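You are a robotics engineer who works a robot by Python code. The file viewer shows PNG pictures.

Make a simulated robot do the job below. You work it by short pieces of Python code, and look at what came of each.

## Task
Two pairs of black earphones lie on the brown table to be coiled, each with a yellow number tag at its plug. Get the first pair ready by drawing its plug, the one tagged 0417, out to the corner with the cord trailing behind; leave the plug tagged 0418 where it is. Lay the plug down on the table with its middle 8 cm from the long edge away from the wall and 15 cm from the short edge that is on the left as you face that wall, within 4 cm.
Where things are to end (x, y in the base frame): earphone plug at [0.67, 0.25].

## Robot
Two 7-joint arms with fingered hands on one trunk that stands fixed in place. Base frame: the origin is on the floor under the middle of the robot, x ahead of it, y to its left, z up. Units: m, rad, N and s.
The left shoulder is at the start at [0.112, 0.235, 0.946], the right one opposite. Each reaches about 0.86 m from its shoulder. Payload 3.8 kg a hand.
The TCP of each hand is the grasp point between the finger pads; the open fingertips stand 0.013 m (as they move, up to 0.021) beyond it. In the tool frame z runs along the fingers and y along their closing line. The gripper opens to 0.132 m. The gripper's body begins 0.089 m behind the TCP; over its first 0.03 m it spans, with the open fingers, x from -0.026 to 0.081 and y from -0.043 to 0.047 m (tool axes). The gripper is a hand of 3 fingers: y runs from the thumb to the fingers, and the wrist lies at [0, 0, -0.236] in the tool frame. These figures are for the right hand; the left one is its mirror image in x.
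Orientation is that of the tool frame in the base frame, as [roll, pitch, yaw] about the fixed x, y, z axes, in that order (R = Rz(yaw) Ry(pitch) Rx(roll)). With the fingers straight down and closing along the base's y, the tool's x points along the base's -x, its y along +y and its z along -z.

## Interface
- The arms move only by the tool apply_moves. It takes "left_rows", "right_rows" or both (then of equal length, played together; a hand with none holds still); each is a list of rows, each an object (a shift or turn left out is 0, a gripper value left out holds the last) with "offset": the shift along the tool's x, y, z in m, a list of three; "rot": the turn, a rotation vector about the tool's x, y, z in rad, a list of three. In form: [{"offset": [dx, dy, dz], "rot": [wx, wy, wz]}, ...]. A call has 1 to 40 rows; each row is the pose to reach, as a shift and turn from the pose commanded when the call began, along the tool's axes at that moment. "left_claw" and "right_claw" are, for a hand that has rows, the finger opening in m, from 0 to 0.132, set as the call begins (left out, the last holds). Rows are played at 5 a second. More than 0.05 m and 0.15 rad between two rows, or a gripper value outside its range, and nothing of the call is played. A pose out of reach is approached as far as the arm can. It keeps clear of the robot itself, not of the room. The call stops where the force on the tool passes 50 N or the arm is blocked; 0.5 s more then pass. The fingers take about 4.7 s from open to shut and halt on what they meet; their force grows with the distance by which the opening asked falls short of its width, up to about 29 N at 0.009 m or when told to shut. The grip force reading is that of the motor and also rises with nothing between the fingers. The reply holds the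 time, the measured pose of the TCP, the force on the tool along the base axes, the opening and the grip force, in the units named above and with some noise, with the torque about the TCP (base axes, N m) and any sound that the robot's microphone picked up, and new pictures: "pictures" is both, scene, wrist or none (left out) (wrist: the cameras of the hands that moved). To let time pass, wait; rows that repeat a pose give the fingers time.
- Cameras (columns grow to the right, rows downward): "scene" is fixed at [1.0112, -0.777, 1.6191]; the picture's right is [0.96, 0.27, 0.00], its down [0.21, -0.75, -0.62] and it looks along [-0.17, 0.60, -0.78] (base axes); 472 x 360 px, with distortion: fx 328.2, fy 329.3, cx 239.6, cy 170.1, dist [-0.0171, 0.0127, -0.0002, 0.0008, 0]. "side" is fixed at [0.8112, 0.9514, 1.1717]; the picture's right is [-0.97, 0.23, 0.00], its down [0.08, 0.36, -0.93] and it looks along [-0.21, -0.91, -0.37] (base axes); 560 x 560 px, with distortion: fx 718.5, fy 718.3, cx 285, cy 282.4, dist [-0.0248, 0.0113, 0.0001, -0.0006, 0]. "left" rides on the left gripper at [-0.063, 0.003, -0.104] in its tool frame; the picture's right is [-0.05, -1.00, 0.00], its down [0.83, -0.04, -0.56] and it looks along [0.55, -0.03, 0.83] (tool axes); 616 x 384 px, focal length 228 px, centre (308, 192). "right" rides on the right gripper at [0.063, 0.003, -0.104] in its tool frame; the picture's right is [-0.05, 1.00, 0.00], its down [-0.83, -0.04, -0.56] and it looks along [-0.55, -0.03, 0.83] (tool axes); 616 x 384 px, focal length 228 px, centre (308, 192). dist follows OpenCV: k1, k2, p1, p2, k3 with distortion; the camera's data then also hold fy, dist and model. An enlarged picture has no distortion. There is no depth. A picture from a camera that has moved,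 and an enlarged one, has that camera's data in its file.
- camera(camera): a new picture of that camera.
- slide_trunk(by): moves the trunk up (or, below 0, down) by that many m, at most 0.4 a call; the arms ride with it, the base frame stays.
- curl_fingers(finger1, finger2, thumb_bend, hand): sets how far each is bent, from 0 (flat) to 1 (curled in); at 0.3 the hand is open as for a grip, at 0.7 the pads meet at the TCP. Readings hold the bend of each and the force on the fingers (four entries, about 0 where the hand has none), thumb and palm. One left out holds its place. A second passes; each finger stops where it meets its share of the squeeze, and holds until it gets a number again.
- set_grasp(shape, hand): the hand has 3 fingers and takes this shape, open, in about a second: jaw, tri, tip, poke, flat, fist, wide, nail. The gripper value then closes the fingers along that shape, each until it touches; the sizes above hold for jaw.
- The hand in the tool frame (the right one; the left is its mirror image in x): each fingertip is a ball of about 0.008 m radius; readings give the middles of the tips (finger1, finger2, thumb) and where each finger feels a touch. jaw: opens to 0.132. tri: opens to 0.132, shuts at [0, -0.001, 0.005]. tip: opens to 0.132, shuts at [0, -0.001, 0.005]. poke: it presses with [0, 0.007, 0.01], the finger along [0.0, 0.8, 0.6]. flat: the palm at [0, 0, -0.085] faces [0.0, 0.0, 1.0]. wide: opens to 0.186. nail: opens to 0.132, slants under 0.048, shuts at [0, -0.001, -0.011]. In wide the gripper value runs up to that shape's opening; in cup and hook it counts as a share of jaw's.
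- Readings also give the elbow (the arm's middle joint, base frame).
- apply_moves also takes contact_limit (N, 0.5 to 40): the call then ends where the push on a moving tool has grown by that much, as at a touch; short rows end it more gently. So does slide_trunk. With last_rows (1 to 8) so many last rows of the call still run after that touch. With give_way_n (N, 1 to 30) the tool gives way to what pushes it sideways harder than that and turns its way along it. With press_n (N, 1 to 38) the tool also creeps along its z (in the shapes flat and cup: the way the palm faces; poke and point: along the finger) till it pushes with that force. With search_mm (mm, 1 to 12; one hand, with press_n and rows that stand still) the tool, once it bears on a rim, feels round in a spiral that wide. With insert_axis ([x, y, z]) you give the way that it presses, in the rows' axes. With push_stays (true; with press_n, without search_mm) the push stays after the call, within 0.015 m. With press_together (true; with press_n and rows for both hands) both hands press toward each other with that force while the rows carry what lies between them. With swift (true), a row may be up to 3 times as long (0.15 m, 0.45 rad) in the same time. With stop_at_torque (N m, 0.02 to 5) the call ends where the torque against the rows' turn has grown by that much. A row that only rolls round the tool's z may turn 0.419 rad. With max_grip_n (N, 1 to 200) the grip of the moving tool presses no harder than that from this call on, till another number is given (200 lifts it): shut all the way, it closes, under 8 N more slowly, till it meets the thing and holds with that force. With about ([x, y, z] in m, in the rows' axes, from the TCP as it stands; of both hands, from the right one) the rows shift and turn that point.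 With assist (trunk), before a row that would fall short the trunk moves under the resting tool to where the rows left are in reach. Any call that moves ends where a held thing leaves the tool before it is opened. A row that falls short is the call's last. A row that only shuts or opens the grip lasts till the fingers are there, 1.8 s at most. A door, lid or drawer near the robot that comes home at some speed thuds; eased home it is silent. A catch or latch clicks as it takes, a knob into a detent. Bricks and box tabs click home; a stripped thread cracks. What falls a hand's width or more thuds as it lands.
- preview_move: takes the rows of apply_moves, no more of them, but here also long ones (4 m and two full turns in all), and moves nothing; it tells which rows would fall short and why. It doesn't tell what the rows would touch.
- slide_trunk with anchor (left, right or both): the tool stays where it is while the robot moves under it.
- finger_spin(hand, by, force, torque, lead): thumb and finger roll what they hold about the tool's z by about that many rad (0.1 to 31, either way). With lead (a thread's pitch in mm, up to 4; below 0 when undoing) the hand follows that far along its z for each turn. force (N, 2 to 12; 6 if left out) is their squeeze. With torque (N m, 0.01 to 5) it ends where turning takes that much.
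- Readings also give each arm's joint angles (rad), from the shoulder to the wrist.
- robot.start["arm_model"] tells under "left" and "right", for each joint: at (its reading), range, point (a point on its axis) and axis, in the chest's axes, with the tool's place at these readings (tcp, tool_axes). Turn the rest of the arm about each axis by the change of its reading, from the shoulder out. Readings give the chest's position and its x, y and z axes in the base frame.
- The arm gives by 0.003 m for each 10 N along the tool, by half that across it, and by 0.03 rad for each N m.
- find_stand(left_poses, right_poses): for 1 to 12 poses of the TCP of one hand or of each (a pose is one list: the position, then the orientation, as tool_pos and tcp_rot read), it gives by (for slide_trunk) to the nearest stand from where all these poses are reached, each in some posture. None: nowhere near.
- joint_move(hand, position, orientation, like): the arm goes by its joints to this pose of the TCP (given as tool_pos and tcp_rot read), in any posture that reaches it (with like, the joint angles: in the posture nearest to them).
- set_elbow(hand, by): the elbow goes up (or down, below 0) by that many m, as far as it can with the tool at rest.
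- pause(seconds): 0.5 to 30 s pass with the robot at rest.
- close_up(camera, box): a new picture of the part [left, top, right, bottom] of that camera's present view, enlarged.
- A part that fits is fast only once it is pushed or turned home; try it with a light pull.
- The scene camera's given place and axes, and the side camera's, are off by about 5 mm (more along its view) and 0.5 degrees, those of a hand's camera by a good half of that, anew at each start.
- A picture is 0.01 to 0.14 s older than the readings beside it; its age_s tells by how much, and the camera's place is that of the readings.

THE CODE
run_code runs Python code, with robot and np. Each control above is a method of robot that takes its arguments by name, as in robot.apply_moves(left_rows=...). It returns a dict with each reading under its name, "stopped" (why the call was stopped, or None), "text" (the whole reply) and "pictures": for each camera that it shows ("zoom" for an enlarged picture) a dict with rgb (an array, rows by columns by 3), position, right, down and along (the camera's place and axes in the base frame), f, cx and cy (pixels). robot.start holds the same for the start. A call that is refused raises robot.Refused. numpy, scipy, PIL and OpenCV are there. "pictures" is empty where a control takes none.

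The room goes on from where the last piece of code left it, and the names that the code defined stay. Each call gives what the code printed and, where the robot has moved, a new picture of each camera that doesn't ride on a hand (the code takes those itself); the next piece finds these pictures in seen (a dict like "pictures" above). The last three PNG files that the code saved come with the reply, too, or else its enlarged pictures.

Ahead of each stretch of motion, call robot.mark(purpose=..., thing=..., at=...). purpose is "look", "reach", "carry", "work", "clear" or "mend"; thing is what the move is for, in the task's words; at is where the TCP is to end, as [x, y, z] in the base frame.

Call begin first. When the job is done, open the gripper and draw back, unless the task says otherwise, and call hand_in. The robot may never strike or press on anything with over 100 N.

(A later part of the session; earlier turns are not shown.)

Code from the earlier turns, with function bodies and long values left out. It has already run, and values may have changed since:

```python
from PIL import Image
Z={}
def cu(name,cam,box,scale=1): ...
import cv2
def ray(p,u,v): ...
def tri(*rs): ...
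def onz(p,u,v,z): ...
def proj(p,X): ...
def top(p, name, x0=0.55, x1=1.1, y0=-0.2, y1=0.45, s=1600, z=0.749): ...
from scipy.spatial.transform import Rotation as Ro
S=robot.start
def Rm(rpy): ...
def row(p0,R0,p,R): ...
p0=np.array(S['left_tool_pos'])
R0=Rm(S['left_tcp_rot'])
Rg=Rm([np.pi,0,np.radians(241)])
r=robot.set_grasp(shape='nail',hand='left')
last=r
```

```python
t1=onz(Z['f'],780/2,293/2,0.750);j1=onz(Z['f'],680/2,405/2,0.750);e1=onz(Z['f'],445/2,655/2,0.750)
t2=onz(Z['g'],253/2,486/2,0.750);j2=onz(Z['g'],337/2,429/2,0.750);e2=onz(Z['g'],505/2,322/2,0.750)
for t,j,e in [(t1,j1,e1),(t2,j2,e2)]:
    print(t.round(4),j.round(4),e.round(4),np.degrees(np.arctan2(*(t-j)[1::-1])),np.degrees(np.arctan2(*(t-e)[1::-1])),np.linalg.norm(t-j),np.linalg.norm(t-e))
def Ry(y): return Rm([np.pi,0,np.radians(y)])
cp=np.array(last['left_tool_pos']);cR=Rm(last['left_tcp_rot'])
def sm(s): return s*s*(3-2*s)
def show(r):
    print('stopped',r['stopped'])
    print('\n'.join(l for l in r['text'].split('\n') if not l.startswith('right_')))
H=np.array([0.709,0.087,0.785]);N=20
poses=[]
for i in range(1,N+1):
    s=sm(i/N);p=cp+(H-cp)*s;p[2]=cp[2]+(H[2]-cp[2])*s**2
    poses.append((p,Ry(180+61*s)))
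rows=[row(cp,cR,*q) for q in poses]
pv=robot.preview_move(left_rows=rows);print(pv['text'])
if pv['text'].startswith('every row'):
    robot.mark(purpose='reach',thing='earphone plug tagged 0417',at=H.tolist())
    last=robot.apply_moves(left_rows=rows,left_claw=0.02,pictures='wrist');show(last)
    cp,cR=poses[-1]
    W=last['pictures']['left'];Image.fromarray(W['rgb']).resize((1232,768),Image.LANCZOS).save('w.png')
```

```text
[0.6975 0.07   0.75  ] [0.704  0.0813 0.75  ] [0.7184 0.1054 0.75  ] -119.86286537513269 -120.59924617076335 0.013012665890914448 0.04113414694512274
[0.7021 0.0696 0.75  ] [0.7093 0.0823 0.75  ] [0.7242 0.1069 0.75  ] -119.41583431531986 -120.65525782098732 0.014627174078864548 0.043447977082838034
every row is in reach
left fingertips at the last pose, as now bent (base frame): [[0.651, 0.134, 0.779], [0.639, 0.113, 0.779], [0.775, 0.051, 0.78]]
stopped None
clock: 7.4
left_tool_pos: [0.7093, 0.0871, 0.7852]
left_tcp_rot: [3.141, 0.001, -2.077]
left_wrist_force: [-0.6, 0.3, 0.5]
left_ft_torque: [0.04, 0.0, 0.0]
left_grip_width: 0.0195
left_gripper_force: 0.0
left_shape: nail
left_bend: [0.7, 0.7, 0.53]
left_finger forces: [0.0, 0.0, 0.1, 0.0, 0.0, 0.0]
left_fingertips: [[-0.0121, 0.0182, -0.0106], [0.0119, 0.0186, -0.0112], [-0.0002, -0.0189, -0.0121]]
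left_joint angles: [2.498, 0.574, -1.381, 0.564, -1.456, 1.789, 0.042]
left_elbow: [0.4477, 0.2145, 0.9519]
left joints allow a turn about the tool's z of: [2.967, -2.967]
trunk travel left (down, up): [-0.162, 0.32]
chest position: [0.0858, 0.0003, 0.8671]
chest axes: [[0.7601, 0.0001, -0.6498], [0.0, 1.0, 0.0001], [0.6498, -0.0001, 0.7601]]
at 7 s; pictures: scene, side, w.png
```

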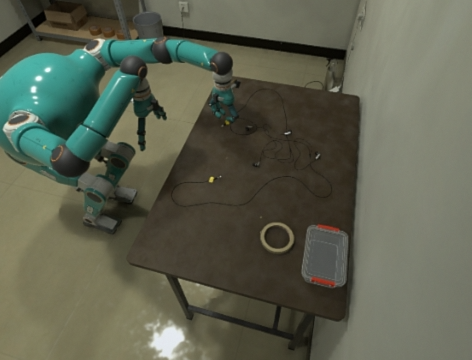

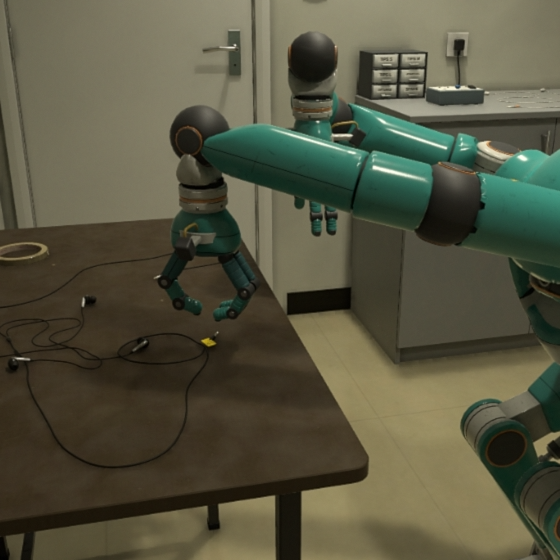

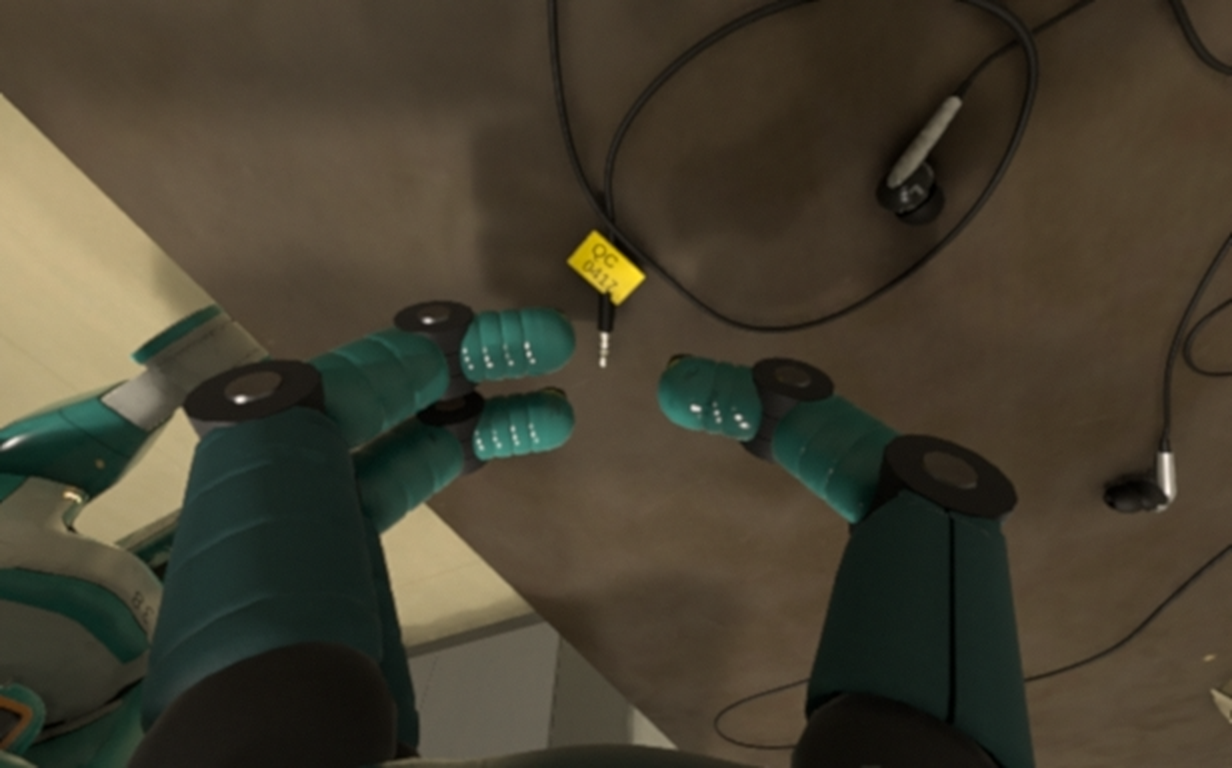

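```python
p=cu('wz','left',[215,100,415,240],2)
s=cu('sz','side',[155,270,255,370],2)
tp=np.array(last['left_tool_pos']);tR=Rm(last['left_tcp_rot'])
tips=[tp+tR@np.array(t) for t in last['left_fingertips']]
for n in ['wz','sz']:
    q=Z[n];im=cv2.resize(q['rgb'],None,fx=2,fy=2,interpolation=cv2.INTER_CUBIC)
    for t in tips:
        u,v=proj(q,t);rad=0.008*q['f']/((t-q['position'])@q['along'])
        cv2.circle(im,(int(2*u),int(2*v)),int(2*rad),(255,0,0),1)
    Image.fromarray(im).save(n+'.png')
    print({a:b for a,b in q.items() if a!='rgb'},q['rgb'].shape)
```

```text
{'position': array([0.7364, 0.1426, 0.8882]), 'right': array([ 0.899, -0.438,  0.001]), 'down': array([-0.3656, -0.7491,  0.5525]), 'along': array([-0.2412, -0.497 , -0.8335]), 'f': 624.4, 'cx': 288.8, 'cy': 252.3, 'age_s': 0.033} (384, 616, 3)
{'position': array([0.8112, 0.9514, 1.1717]), 'right': array([-0.9734,  0.2291,  0.    ]), 'down': array([ 0.084 ,  0.357 , -0.9303]), 'along': array([-0.2132, -0.9056, -0.3667]), 'f': 4018.4, 'cx': 727.7, 'cy': 69.2, 'age_s': 0.108} (560, 560, 3)
at 7 s; pictures: wz.png, sz.png
```

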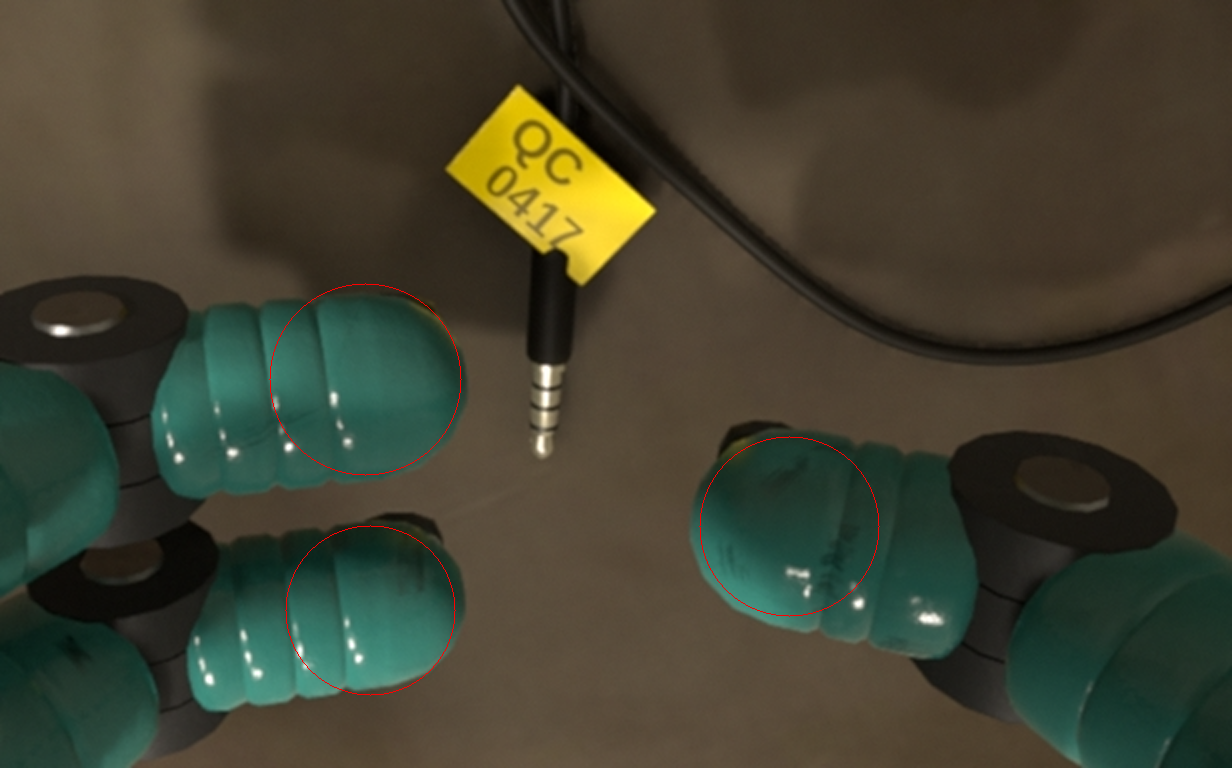

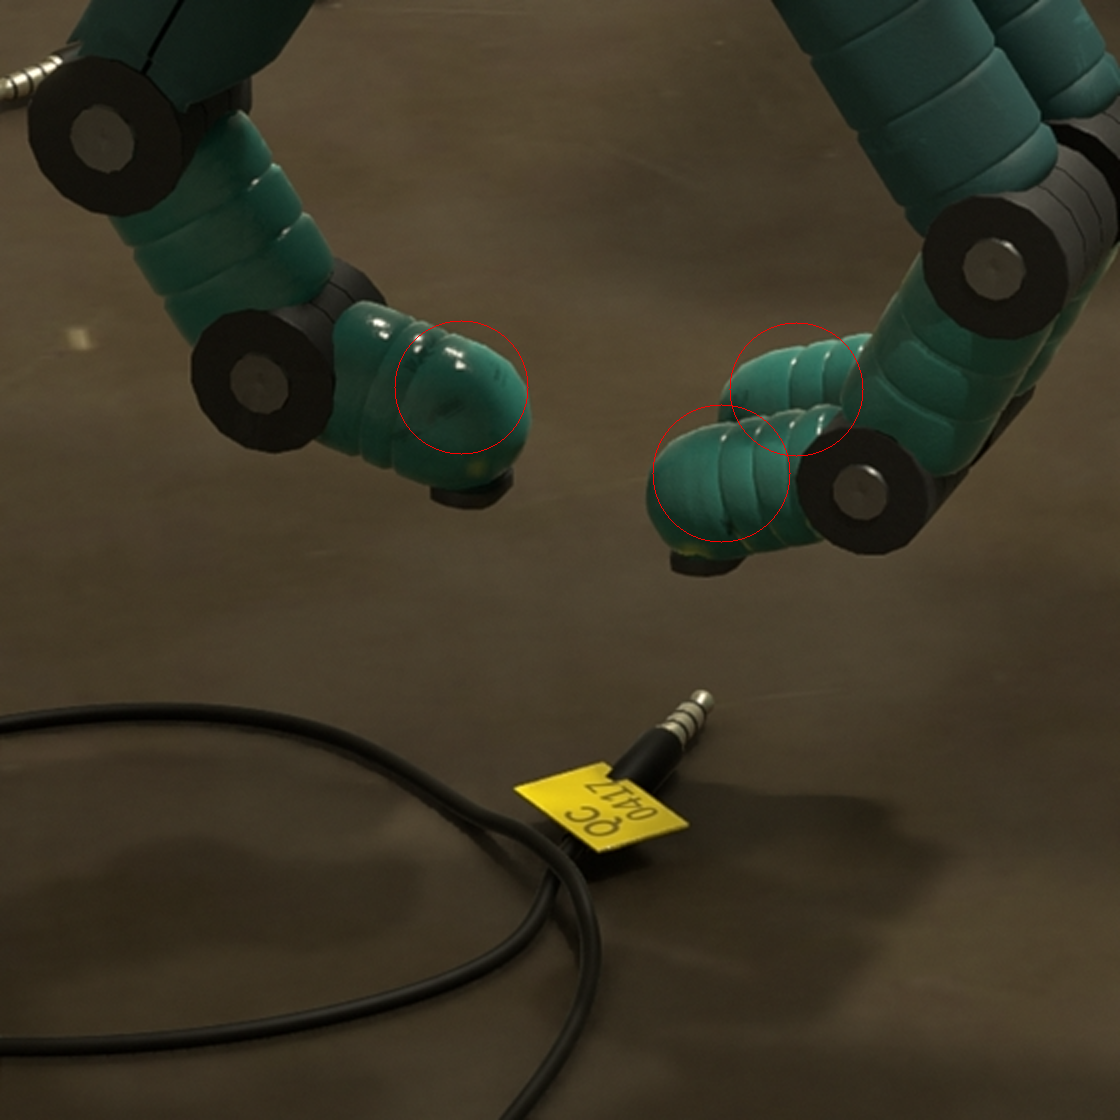

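```python
def tool(X): return (tR.T@(np.array(X)-tp)).round(4)
pts={'tip':((542,455),(704,700)),'junc':((548,358),(668,745)),'tagA':((447,169),(689,824)),'tagB':((518,86),(597,851)),'tagC':((656,211),(515,789)),'tagD':((583,286),(606,763))}
for k,(a,b) in pts.items():
    X,e=tri(ray(Z['wz'],a[0]/2,a[1]/2),ray(Z['sz'],(b[0]+3)/2,(b[1]-13)/2));print(k,X,e,tool(X))
for z in [0.750,0.753]:
  print(z,[tool(onz(Z['wz'],u/2,v/2,z)).tolist() for u,v in [(542,458),(548,358),(555,260),(567,110),(720,215),(800,285),(900,340)]])
# nails
print('thumb nail',tool(tri(ray(Z['wz'],740/2,445/2),ray(Z['sz'],(485+3)/2,(500-13)/2))[0]))
print('tip 3 cams',tri(ray(Z['wz'],542/2,455/2),ray(Z['sz'],707/2,687/2),ray(Z['g'],256/2,484/2)))
```

```text
tip [0.6967 0.0702 0.7518] [0.0005, 0.0005] [0.0209 0.0028 0.0334]
junc [0.7032 0.0821 0.7519] [0.0001, 0.0001] [0.0074 0.0029 0.0333]
tagA [0.7042 0.1085 0.7542] [0.0002, 0.0002] [-0.0162  0.0148  0.031 ]
tagB [0.7155 0.113  0.7542] [0.0003, 0.0003] [-0.0256  0.0071  0.031 ]
tagC [0.7228 0.094  0.7539] [0.0002, 0.0002] [-0.0125 -0.0085  0.0313]
tagD [0.7115 0.0895 0.7539] [0.0001, 0.0001] [-0.0031 -0.0008  0.0313]
0.75 [[0.0228, 0.0032, 0.0352], [0.0084, 0.003, 0.0352], [-0.0045, 0.0027, 0.0352], [-0.022, 0.0021, 0.0352], [-0.011, -0.016, 0.0352], [-0.0029, -0.0266, 0.0352], [0.0037, -0.0398, 0.0352]]
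0.753 [[0.021, 0.0032, 0.0322], [0.0068, 0.003, 0.0322], [-0.0057, 0.0027, 0.0322], [-0.0229, 0.0021, 0.0322], [-0.0121, -0.0156, 0.0322], [-0.0041, -0.0259, 0.0322], [0.0023, -0.0389, 0.0322]]
thumb nail [-0.0013 -0.0156 -0.0003]
tip 3 cams (array([0.6985, 0.0701, 0.7511]), [0.0025, 0.0015, 0.0039])
at 7 s; pictures: none, as the robot has not moved
```

```python
G=tp+tR@np.array([0.0005,0.003,0]);G[2]=0.7545
robot.mark(purpose='reach',thing='earphone plug tagged 0417',at=[G[0],G[1],0.75])
N=5;poses=[]
for i in range(1,N+1):
    s=sm(i/N);p=cp+(G-cp)*min(1,1.5*s);p[2]=cp[2]+(G[2]-cp[2])*s;poses.append((p,Ry(241)))
last=robot.apply_moves(left_rows=[row(cp,cR,*q) for q in poses],left_claw=0.016);show(last)
cp,cR=poses[-1]
if last['stopped'] is None:
    last=robot.apply_moves(left_rows=[{'offset':[0,0,0]}]*4,press_n=3);show(last)
cu('wz2','left',[215,120,415,260],2);cu('sz2','side',[155,285,255,385],2)
```

```text
stopped None
clock: 8.6
left_tool_pos: [0.7077, 0.0889, 0.754]
left_tcp_rot: [-3.14, 0.003, -2.077]
left_wrist_force: [-0.8, 0.3, 0.2]
left_ft_torque: [0.02, 0.0, 0.04]
left_grip_width: 0.0152
left_gripper_force: 0.0
left_shape: nail
left_bend: [0.71, 0.71, 0.55]
left_finger forces: [0.0, 0.1, 0.0, 0.0, 0.1, 0.0]
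left_fingertips: [[-0.0115, 0.0163, -0.0113], [0.0124, 0.0163, -0.0114], [0.0004, -0.0174, -0.0119]]
left_joint angles: [2.44, 0.628, -1.379, 0.702, -1.457, 1.737, 0.11]
left_elbow: [0.4482, 0.2315, 0.9351]
left joints allow a turn about the tool's z of: [2.967, -2.793]
trunk travel left (down, up): [-0.162, 0.32]
chest position: [0.0858, 0.0004, 0.8671]
chest axes: [[0.7601, 0.0, -0.6498], [0.0, 1.0, 0.0], [0.6498, 0.0, 0.7601]]
stopped None
clock: 9.7
left_tool_pos: [0.7066, 0.0879, 0.7485]
left_tcp_rot: [-3.141, 0.003, -2.078]
left_wrist_force: [-0.3, 1.0, 1.2]
left_mean force: [0.1, -0.3, 0.15]
left_ft_torque: [0.01, 0.0, 0.02]
left_grip_width: 0.0152
left_gripper_force: 0.0
left_shape: nail
left_bend: [0.71, 0.71, 0.55]
left_finger forces: [1.2, 0.0, 0.0, 0.0, 0.0, 0.0]
left_fingertips: [[-0.0115, 0.0163, -0.0113], [0.0124, 0.0163, -0.0114], [0.0004, -0.0174, -0.0119]]
left_touch: [[-0.0148, 0.0108, -0.0025], -, -]
left_joint angles: [2.433, 0.632, -1.379, 0.712, -1.459, 1.73, 0.115]
left_elbow: [0.4478, 0.235, 0.9385]
left joints allow a turn about the tool's z of: [2.967, -2.793]
trunk travel left (down, up): [-0.162, 0.32]
chest position: [0.0857, 0.0004, 0.8672]
chest axes: [[0.7602, 0.0, -0.6497], [0.0, 1.0, 0.0], [0.6497, 0.0, 0.7602]]
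at 10 s; pictures: scene, side, wz2.png, sz2.png
```

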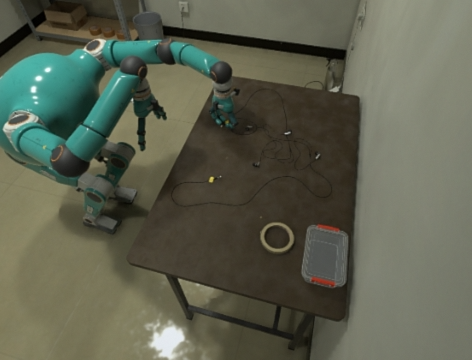

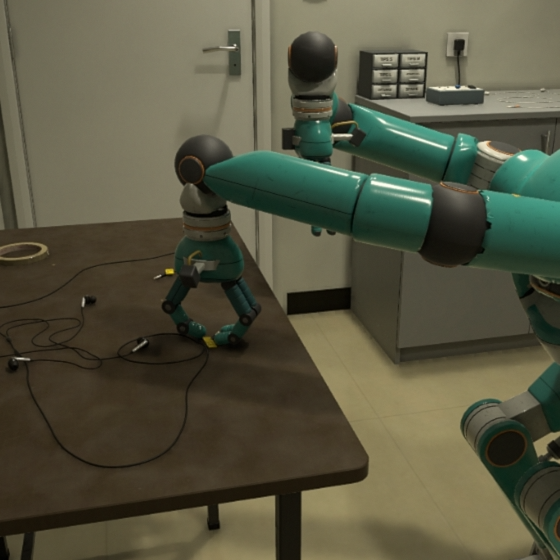

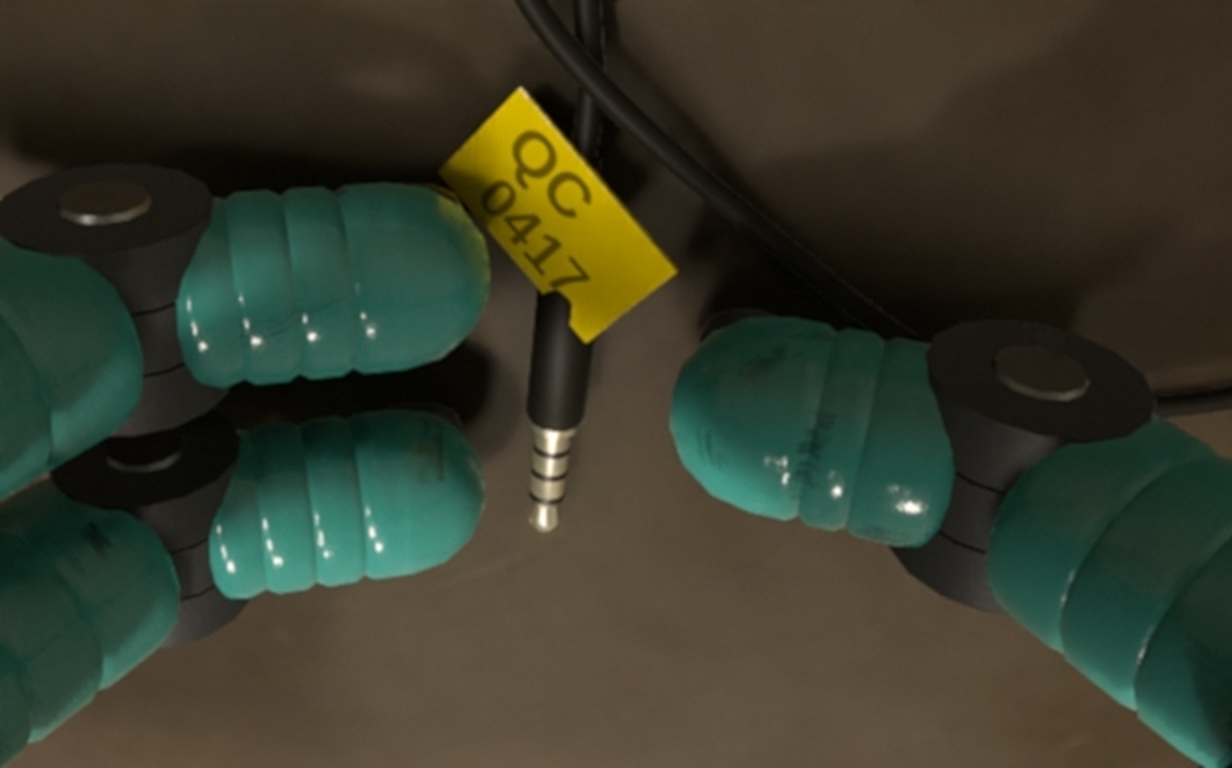

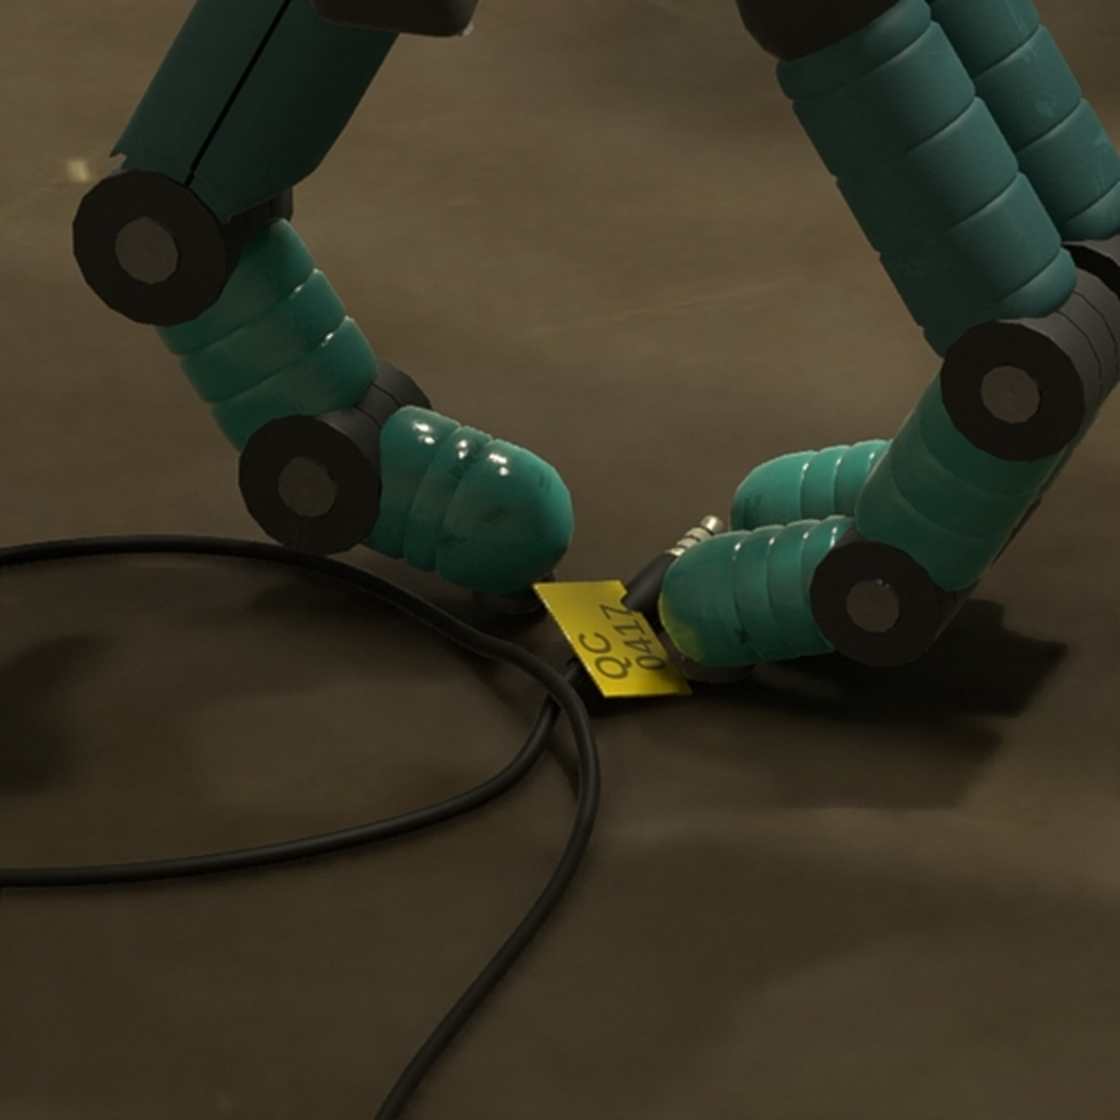

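```python
tp=np.array(last['left_tool_pos']);tR=Rm(last['left_tcp_rot'])
pts={'tip':((543,526),(714,523)),'tagA':((440,174),(690,694)),'tagB':((521,87),(605,696)),'tagC':((677,271),(534,583)),'tagD':((585,344),(619,580))}
for k,(a,b) in pts.items():
    X,e=tri(ray(Z['wz2'],a[0]/2,a[1]/2),ray(Z['sz2'],(b[0]+3)/2,(b[1]-13)/2));print(k,X,e,tool(X))
print('junc',tool(onz(Z['wz2'],555/2,420/2,0.7517)))
cu('n1','side',[190,322,230,362],2);cu('n2','scene',[214,112,240,132],2)
for n in ['n1','n2']:
    im=(255*(Z[n]['rgb']/255.)**0.55).astype('u1');Image.fromarray(cv2.resize(im,None,fx=2,fy=2,interpolation=cv2.INTER_CUBIC)).save(n+'.png')
```

```text
tip [0.6952 0.072  0.7541] [0.001, 0.001] [ 0.0194  0.0022 -0.0057]
tagA [0.7035 0.1087 0.7497] [0.001, 0.001] [-0.0167  0.0128 -0.0012]
tagB [0.7141 0.1135 0.7528] [0.0009, 0.0009] [-0.026   0.0059 -0.0042]
tagC [0.7198 0.0954 0.7593] [0.0008, 0.0008] [-0.013  -0.0079 -0.0108]
tagD [0.7091 0.091  0.7567] [0.001, 0.001] [-0.0039 -0.0007 -0.0082]
junc [ 0.0086  0.0023 -0.0032]
at 10 s; pictures: n1.png, n2.png
```

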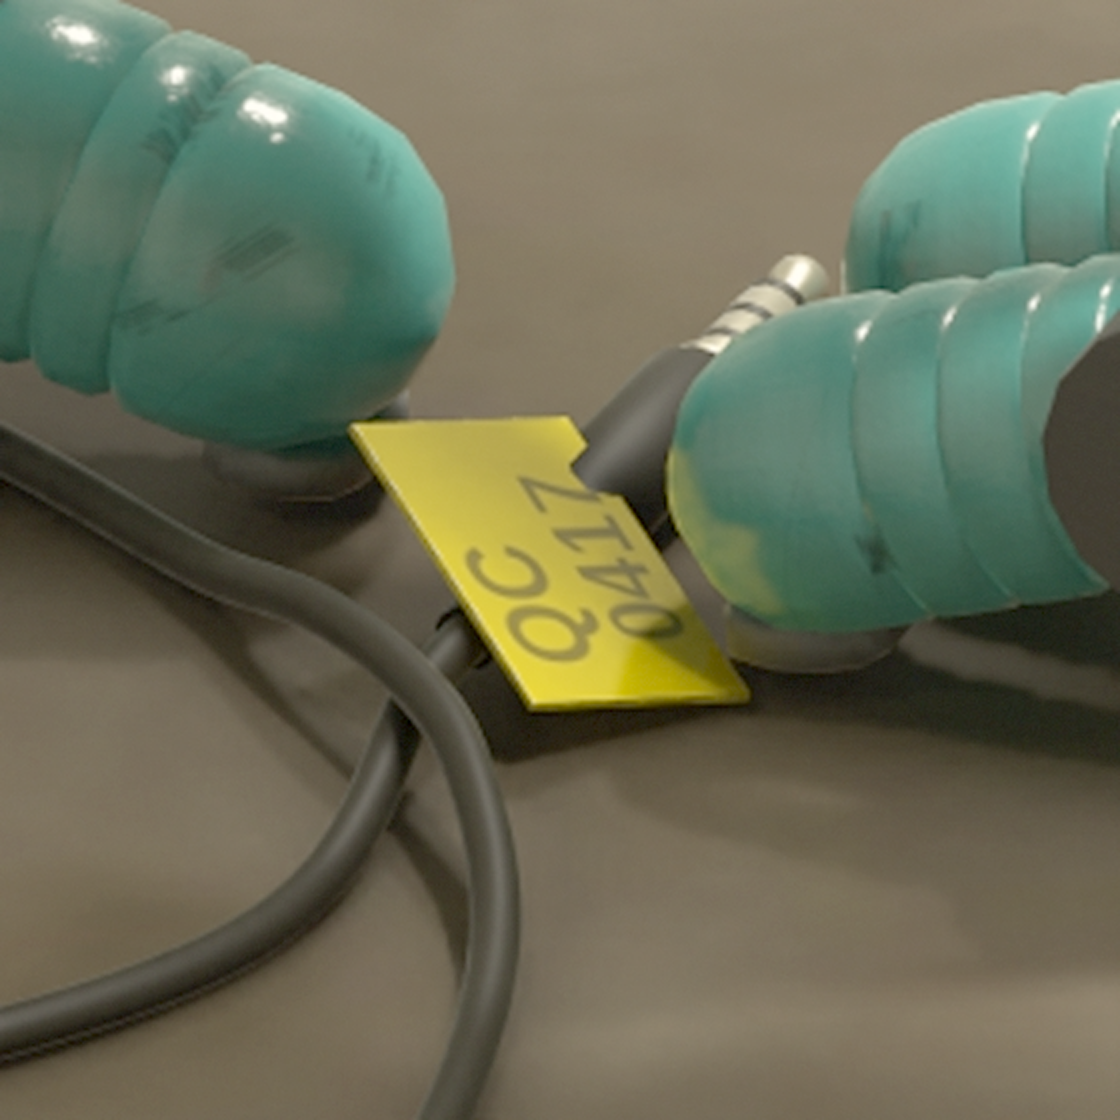

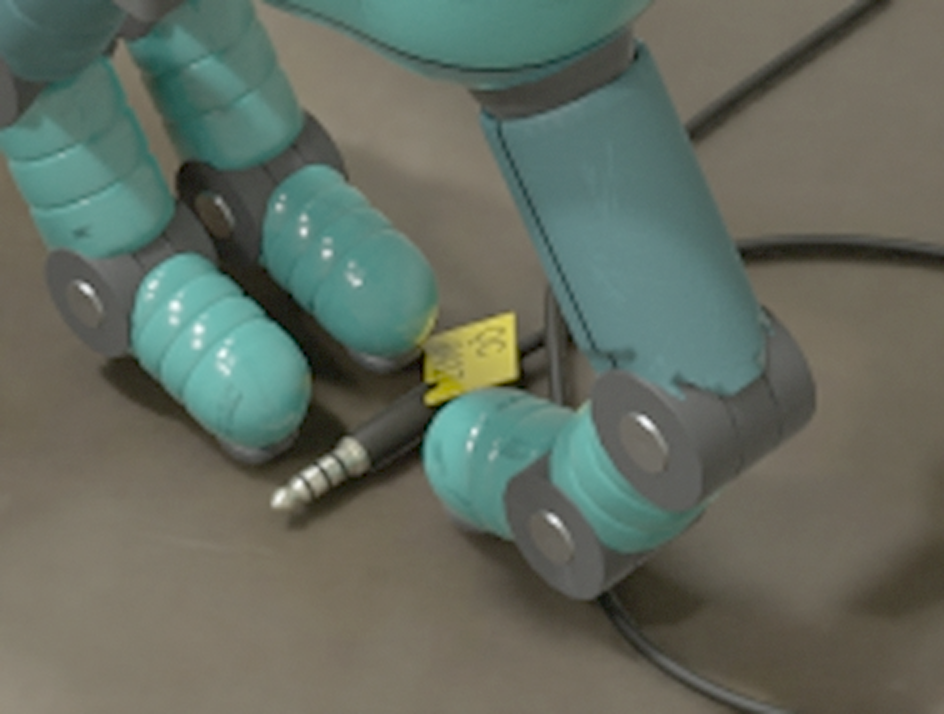

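```python
G=tp+tR@np.array([0.0055,0.002,0.001])
robot.mark(purpose='mend',thing='earphone plug tagged 0417',at=G.tolist())
last=robot.apply_moves(left_rows=[{'offset':[0.001,0.0005,-0.002]},{'offset':[0.0055,0.002,-0.001]}]);show(last)
last=robot.apply_moves(left_rows=[{'offset':[0,0,0]}]*4,press_n=3);show(last)
def look(tag):
    cu('wz'+tag,'left',[215,120,415,260],2)
    u,v=proj(S['pictures']['side'],np.array(last['left_tool_pos'])+[0,0,0.008])
    cu('sz'+tag,'side',[int(u-35),int(v-35),int(u+35),int(v+35)],2)
    im=(255*(Z['sz'+tag]['rgb']/255.)**0.6).astype('u1');Image.fromarray(cv2.resize(im,None,fx=2,fy=2,interpolation=cv2.INTER_CUBIC)).save('sz'+tag+'.png')
look('3')
```

```text
stopped None
clock: 10.5
left_tool_pos: [0.7037, 0.0832, 0.7496]
left_tcp_rot: [-3.141, 0.003, -2.078]
left_wrist_force: [-1.4, -0.4, -0.5]
left_ft_torque: [0.0, 0.0, 0.01]
left_grip_width: 0.0151
left_gripper_force: 0.1
left_shape: nail
left_bend: [0.71, 0.71, 0.55]
left_finger forces: [0.0, 0.0, 0.0, 0.0, 0.1, 0.0]
left_fingertips: [[-0.0115, 0.0163, -0.0113], [0.0124, 0.0163, -0.0114], [0.0004, -0.0174, -0.0119]]
left_joint angles: [2.431, 0.642, -1.375, 0.752, -1.456, 1.728, 0.145]
left_elbow: [0.4519, 0.2367, 0.9342]
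left joints allow a turn about the tool's z of: [3.142, -2.793]
trunk travel left (down, up): [-0.162, 0.32]
chest position: [0.0858, 0.0004, 0.8671]
chest axes: [[0.7601, 0.0, -0.6498], [0.0, 1.0, 0.0], [0.6498, 0.0, 0.7601]]
stopped None
clock: 11.5
left_tool_pos: [0.7026, 0.0854, 0.7473]
left_tcp_rot: [-3.141, 0.003, -2.078]
left_wrist_force: [0.9, 0.6, 3.3]
left_mean force: [-0.09, -0.1, 1.59]
left_ft_torque: [0.0, 0.01, -0.01]
left_grip_width: 0.0153
left_gripper_force: 0.1
left_shape: nail
left_bend: [0.71, 0.71, 0.55]
left_finger forces: [1.0, 1.3, 0.1, 0.0, 1.1, 0.1]
left_fingertips: [[-0.0115, 0.0163, -0.0113], [0.0124, 0.0163, -0.0114], [0.0004, -0.0174, -0.0119]]
left_touch: [[-0.011, 0.016, -0.0034], [0.0123, 0.0161, -0.0036], [0.0008, -0.0168, -0.0029]]
left_joint angles: [2.428, 0.644, -1.375, 0.757, -1.457, 1.723, 0.148]
left_elbow: [0.4536, 0.2409, 0.9339]
left joints allow a turn about the tool's z of: [3.142, -2.793]
trunk travel left (down, up): [-0.162, 0.32]
chest position: [0.0855, 0.0004, 0.8672]
chest axes: [[0.7604, 0.0, -0.6495], [0.0, 1.0, 0.0], [0.6495, 0.0, 0.7604]]
at 12 s; pictures: scene, side, wz3.png, sz3.png
```

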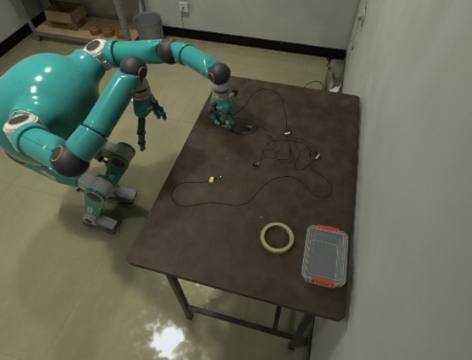

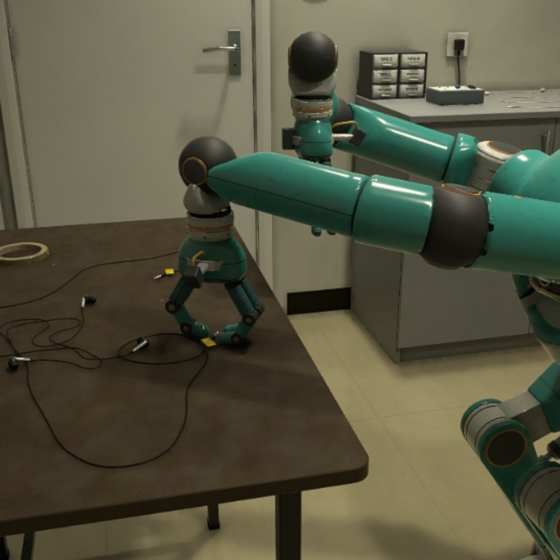

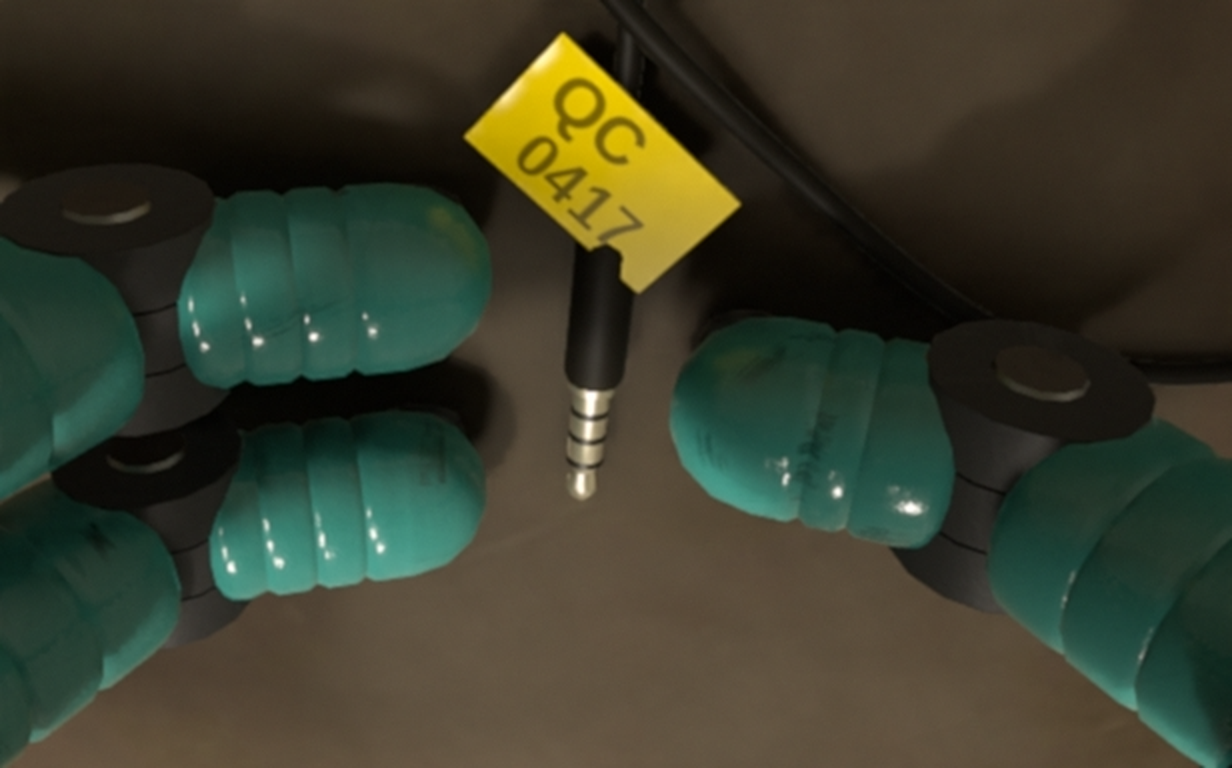

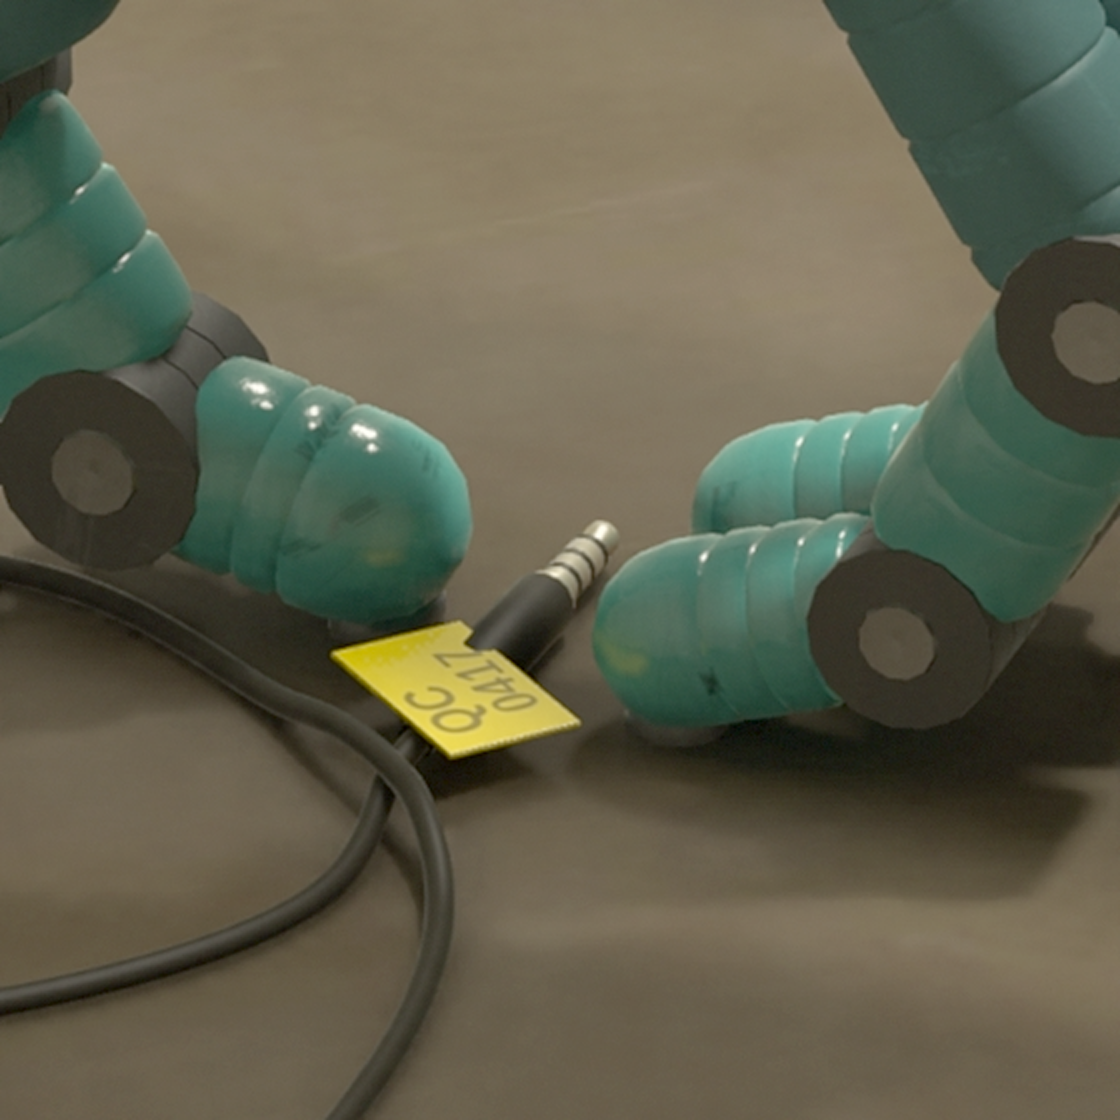

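```python
robot.mark(purpose='reach',thing='earphone plug tagged 0417',at=list(last['left_tool_pos']))
last=robot.apply_moves(left_rows=[{'offset':[0,0,0]}],left_claw=0.0,max_grip_n=5,press_n=3);show(last)
look('4')
```

```text
stopped None
clock: 13.1
left_tool_pos: [0.7024, 0.0854, 0.7468]
left_tcp_rot: [-3.141, 0.003, -2.078]
left_wrist_force: [-1.7, -0.4, 3.6]
left_ft_torque: [0.04, -0.02, 0.01]
left_grip_width: 0.0018
left_gripper_force: 5.0
left_shape: nail
left_bend: [0.75, 0.75, 0.89]
left_finger forces: [2.4, 2.0, 0.1, 0.1, 3.0, 0.0]
left_fingertips: [[-0.0118, 0.0074, -0.0106], [0.0118, 0.0085, -0.011], [0.0003, -0.0101, -0.0135]]
left_touch: [[-0.0125, 0.0041, -0.0069], [0.0126, 0.004, -0.007], [0.0001, -0.0032, -0.0098]]
left_joint angles: [2.426, 0.646, -1.375, 0.761, -1.456, 1.723, 0.15]
left_elbow: [0.4536, 0.2409, 0.9339]
left joints allow a turn about the tool's z of: [3.142, -2.793]
trunk travel left (down, up): [-0.162, 0.32]
chest position: [0.0856, 0.0004, 0.8672]
chest axes: [[0.7603, 0.0, -0.6496], [0.0, 1.0, 0.0], [0.6496, 0.0, 0.7603]]
at 13 s; pictures: scene, side, wz4.png, sz4.png
```

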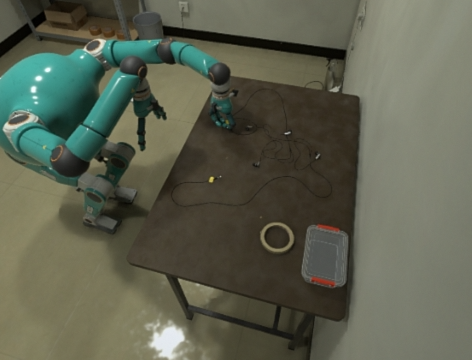

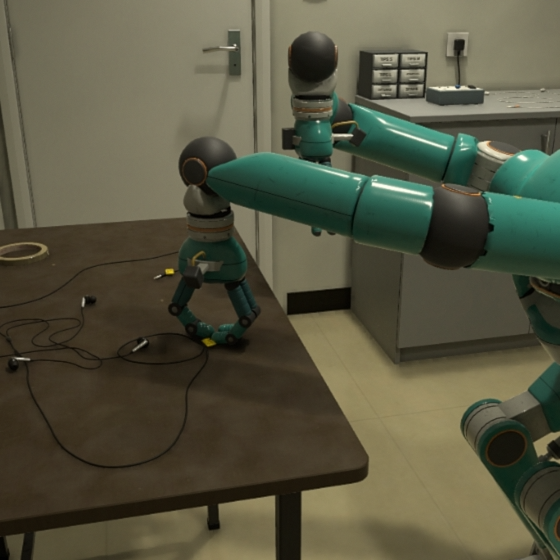

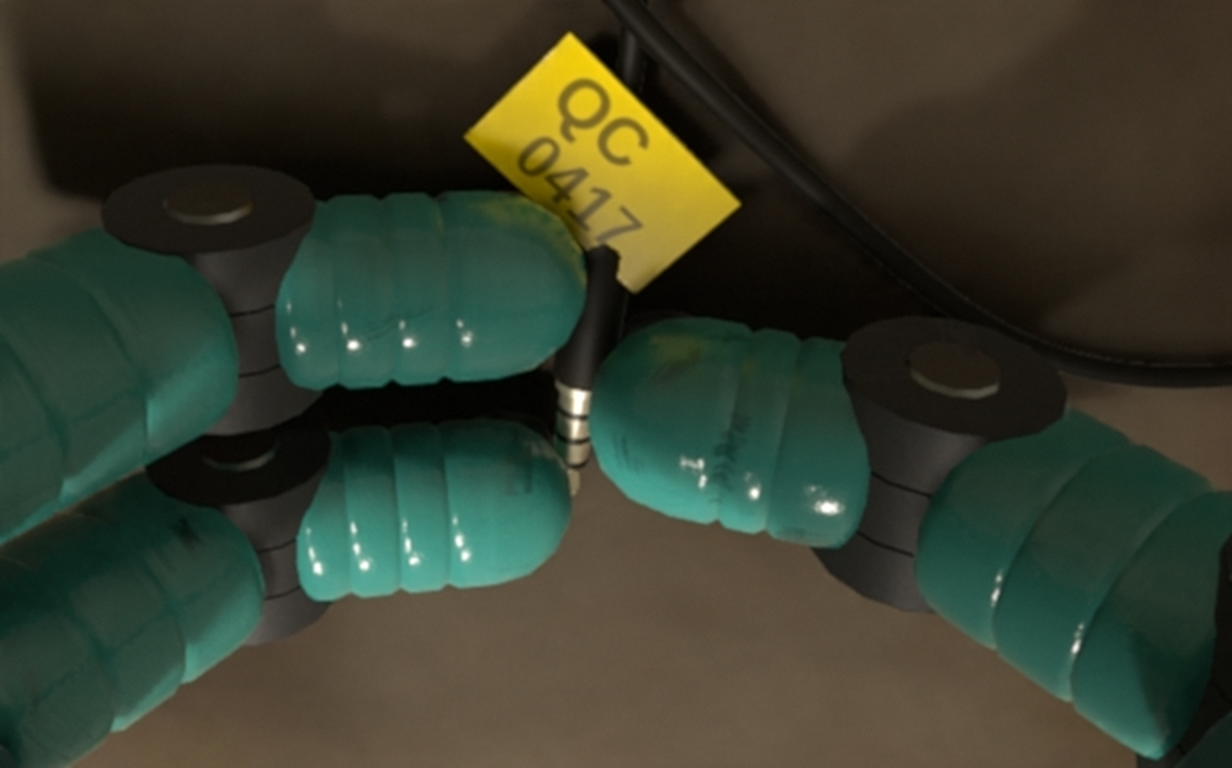

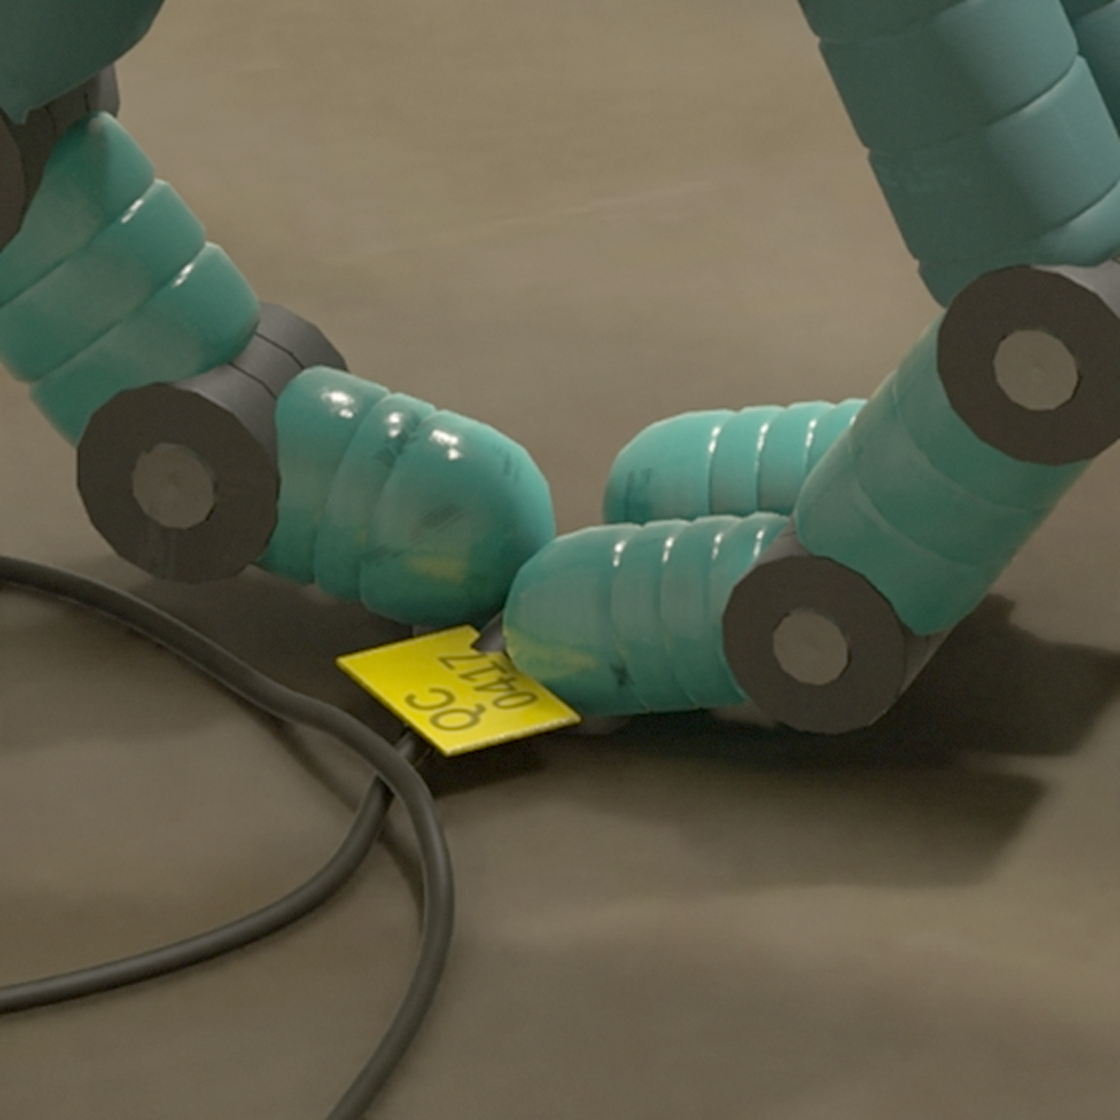

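```python
cp=np.array(last['left_tool_pos']);cR=Ry(241)
E=cp+cR@np.array([0.004,0.002,-0.012])
robot.mark(purpose='carry',thing='earphone plug tagged 0417',at=[0.67,0.25,0.748])
last=robot.apply_moves(left_rows=[{'offset':[0,0,-0.004]},{'offset':[0,0,-0.009]},{'offset':[0.004,0.002,-0.012]}]);show(last)
cp=E
look('5')
```

```text
stopped None
clock: 14.1
left_tool_pos: [0.6984, 0.0829, 0.7577]
left_tcp_rot: [-3.14, 0.002, -2.074]
left_wrist_force: [-0.1, 0.8, -0.7]
left_ft_torque: [0.0, -0.01, 0.02]
left_grip_width: 0.0008
left_gripper_force: 5.3
left_shape: nail
left_bend: [0.75, 0.75, 0.88]
left_finger forces: [1.8, 1.5, 0.0, 0.1, 3.2, 0.0]
left_fingertips: [[-0.0118, 0.0074, -0.0106], [0.0118, 0.0085, -0.011], [0.0002, -0.0101, -0.0128]]
left_touch: [[-0.0128, 0.0023, -0.0083], [0.0134, 0.0019, -0.0061], [-0.0014, -0.0033, -0.0084]]
left_joint angles: [2.443, 0.648, -1.372, 0.768, -1.452, 1.742, 0.161]
left_elbow: [0.4489, 0.2413, 0.9408]
left joints allow a turn about the tool's z of: [3.142, -2.793]
trunk travel left (down, up): [-0.162, 0.32]
chest position: [0.0858, 0.0004, 0.8671]
chest axes: [[0.7601, 0.0, -0.6498], [0.0, 1.0, 0.0], [0.6498, 0.0, 0.7601]]
at 14 s; pictures: scene, side, wz5.png, sz5.png
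```

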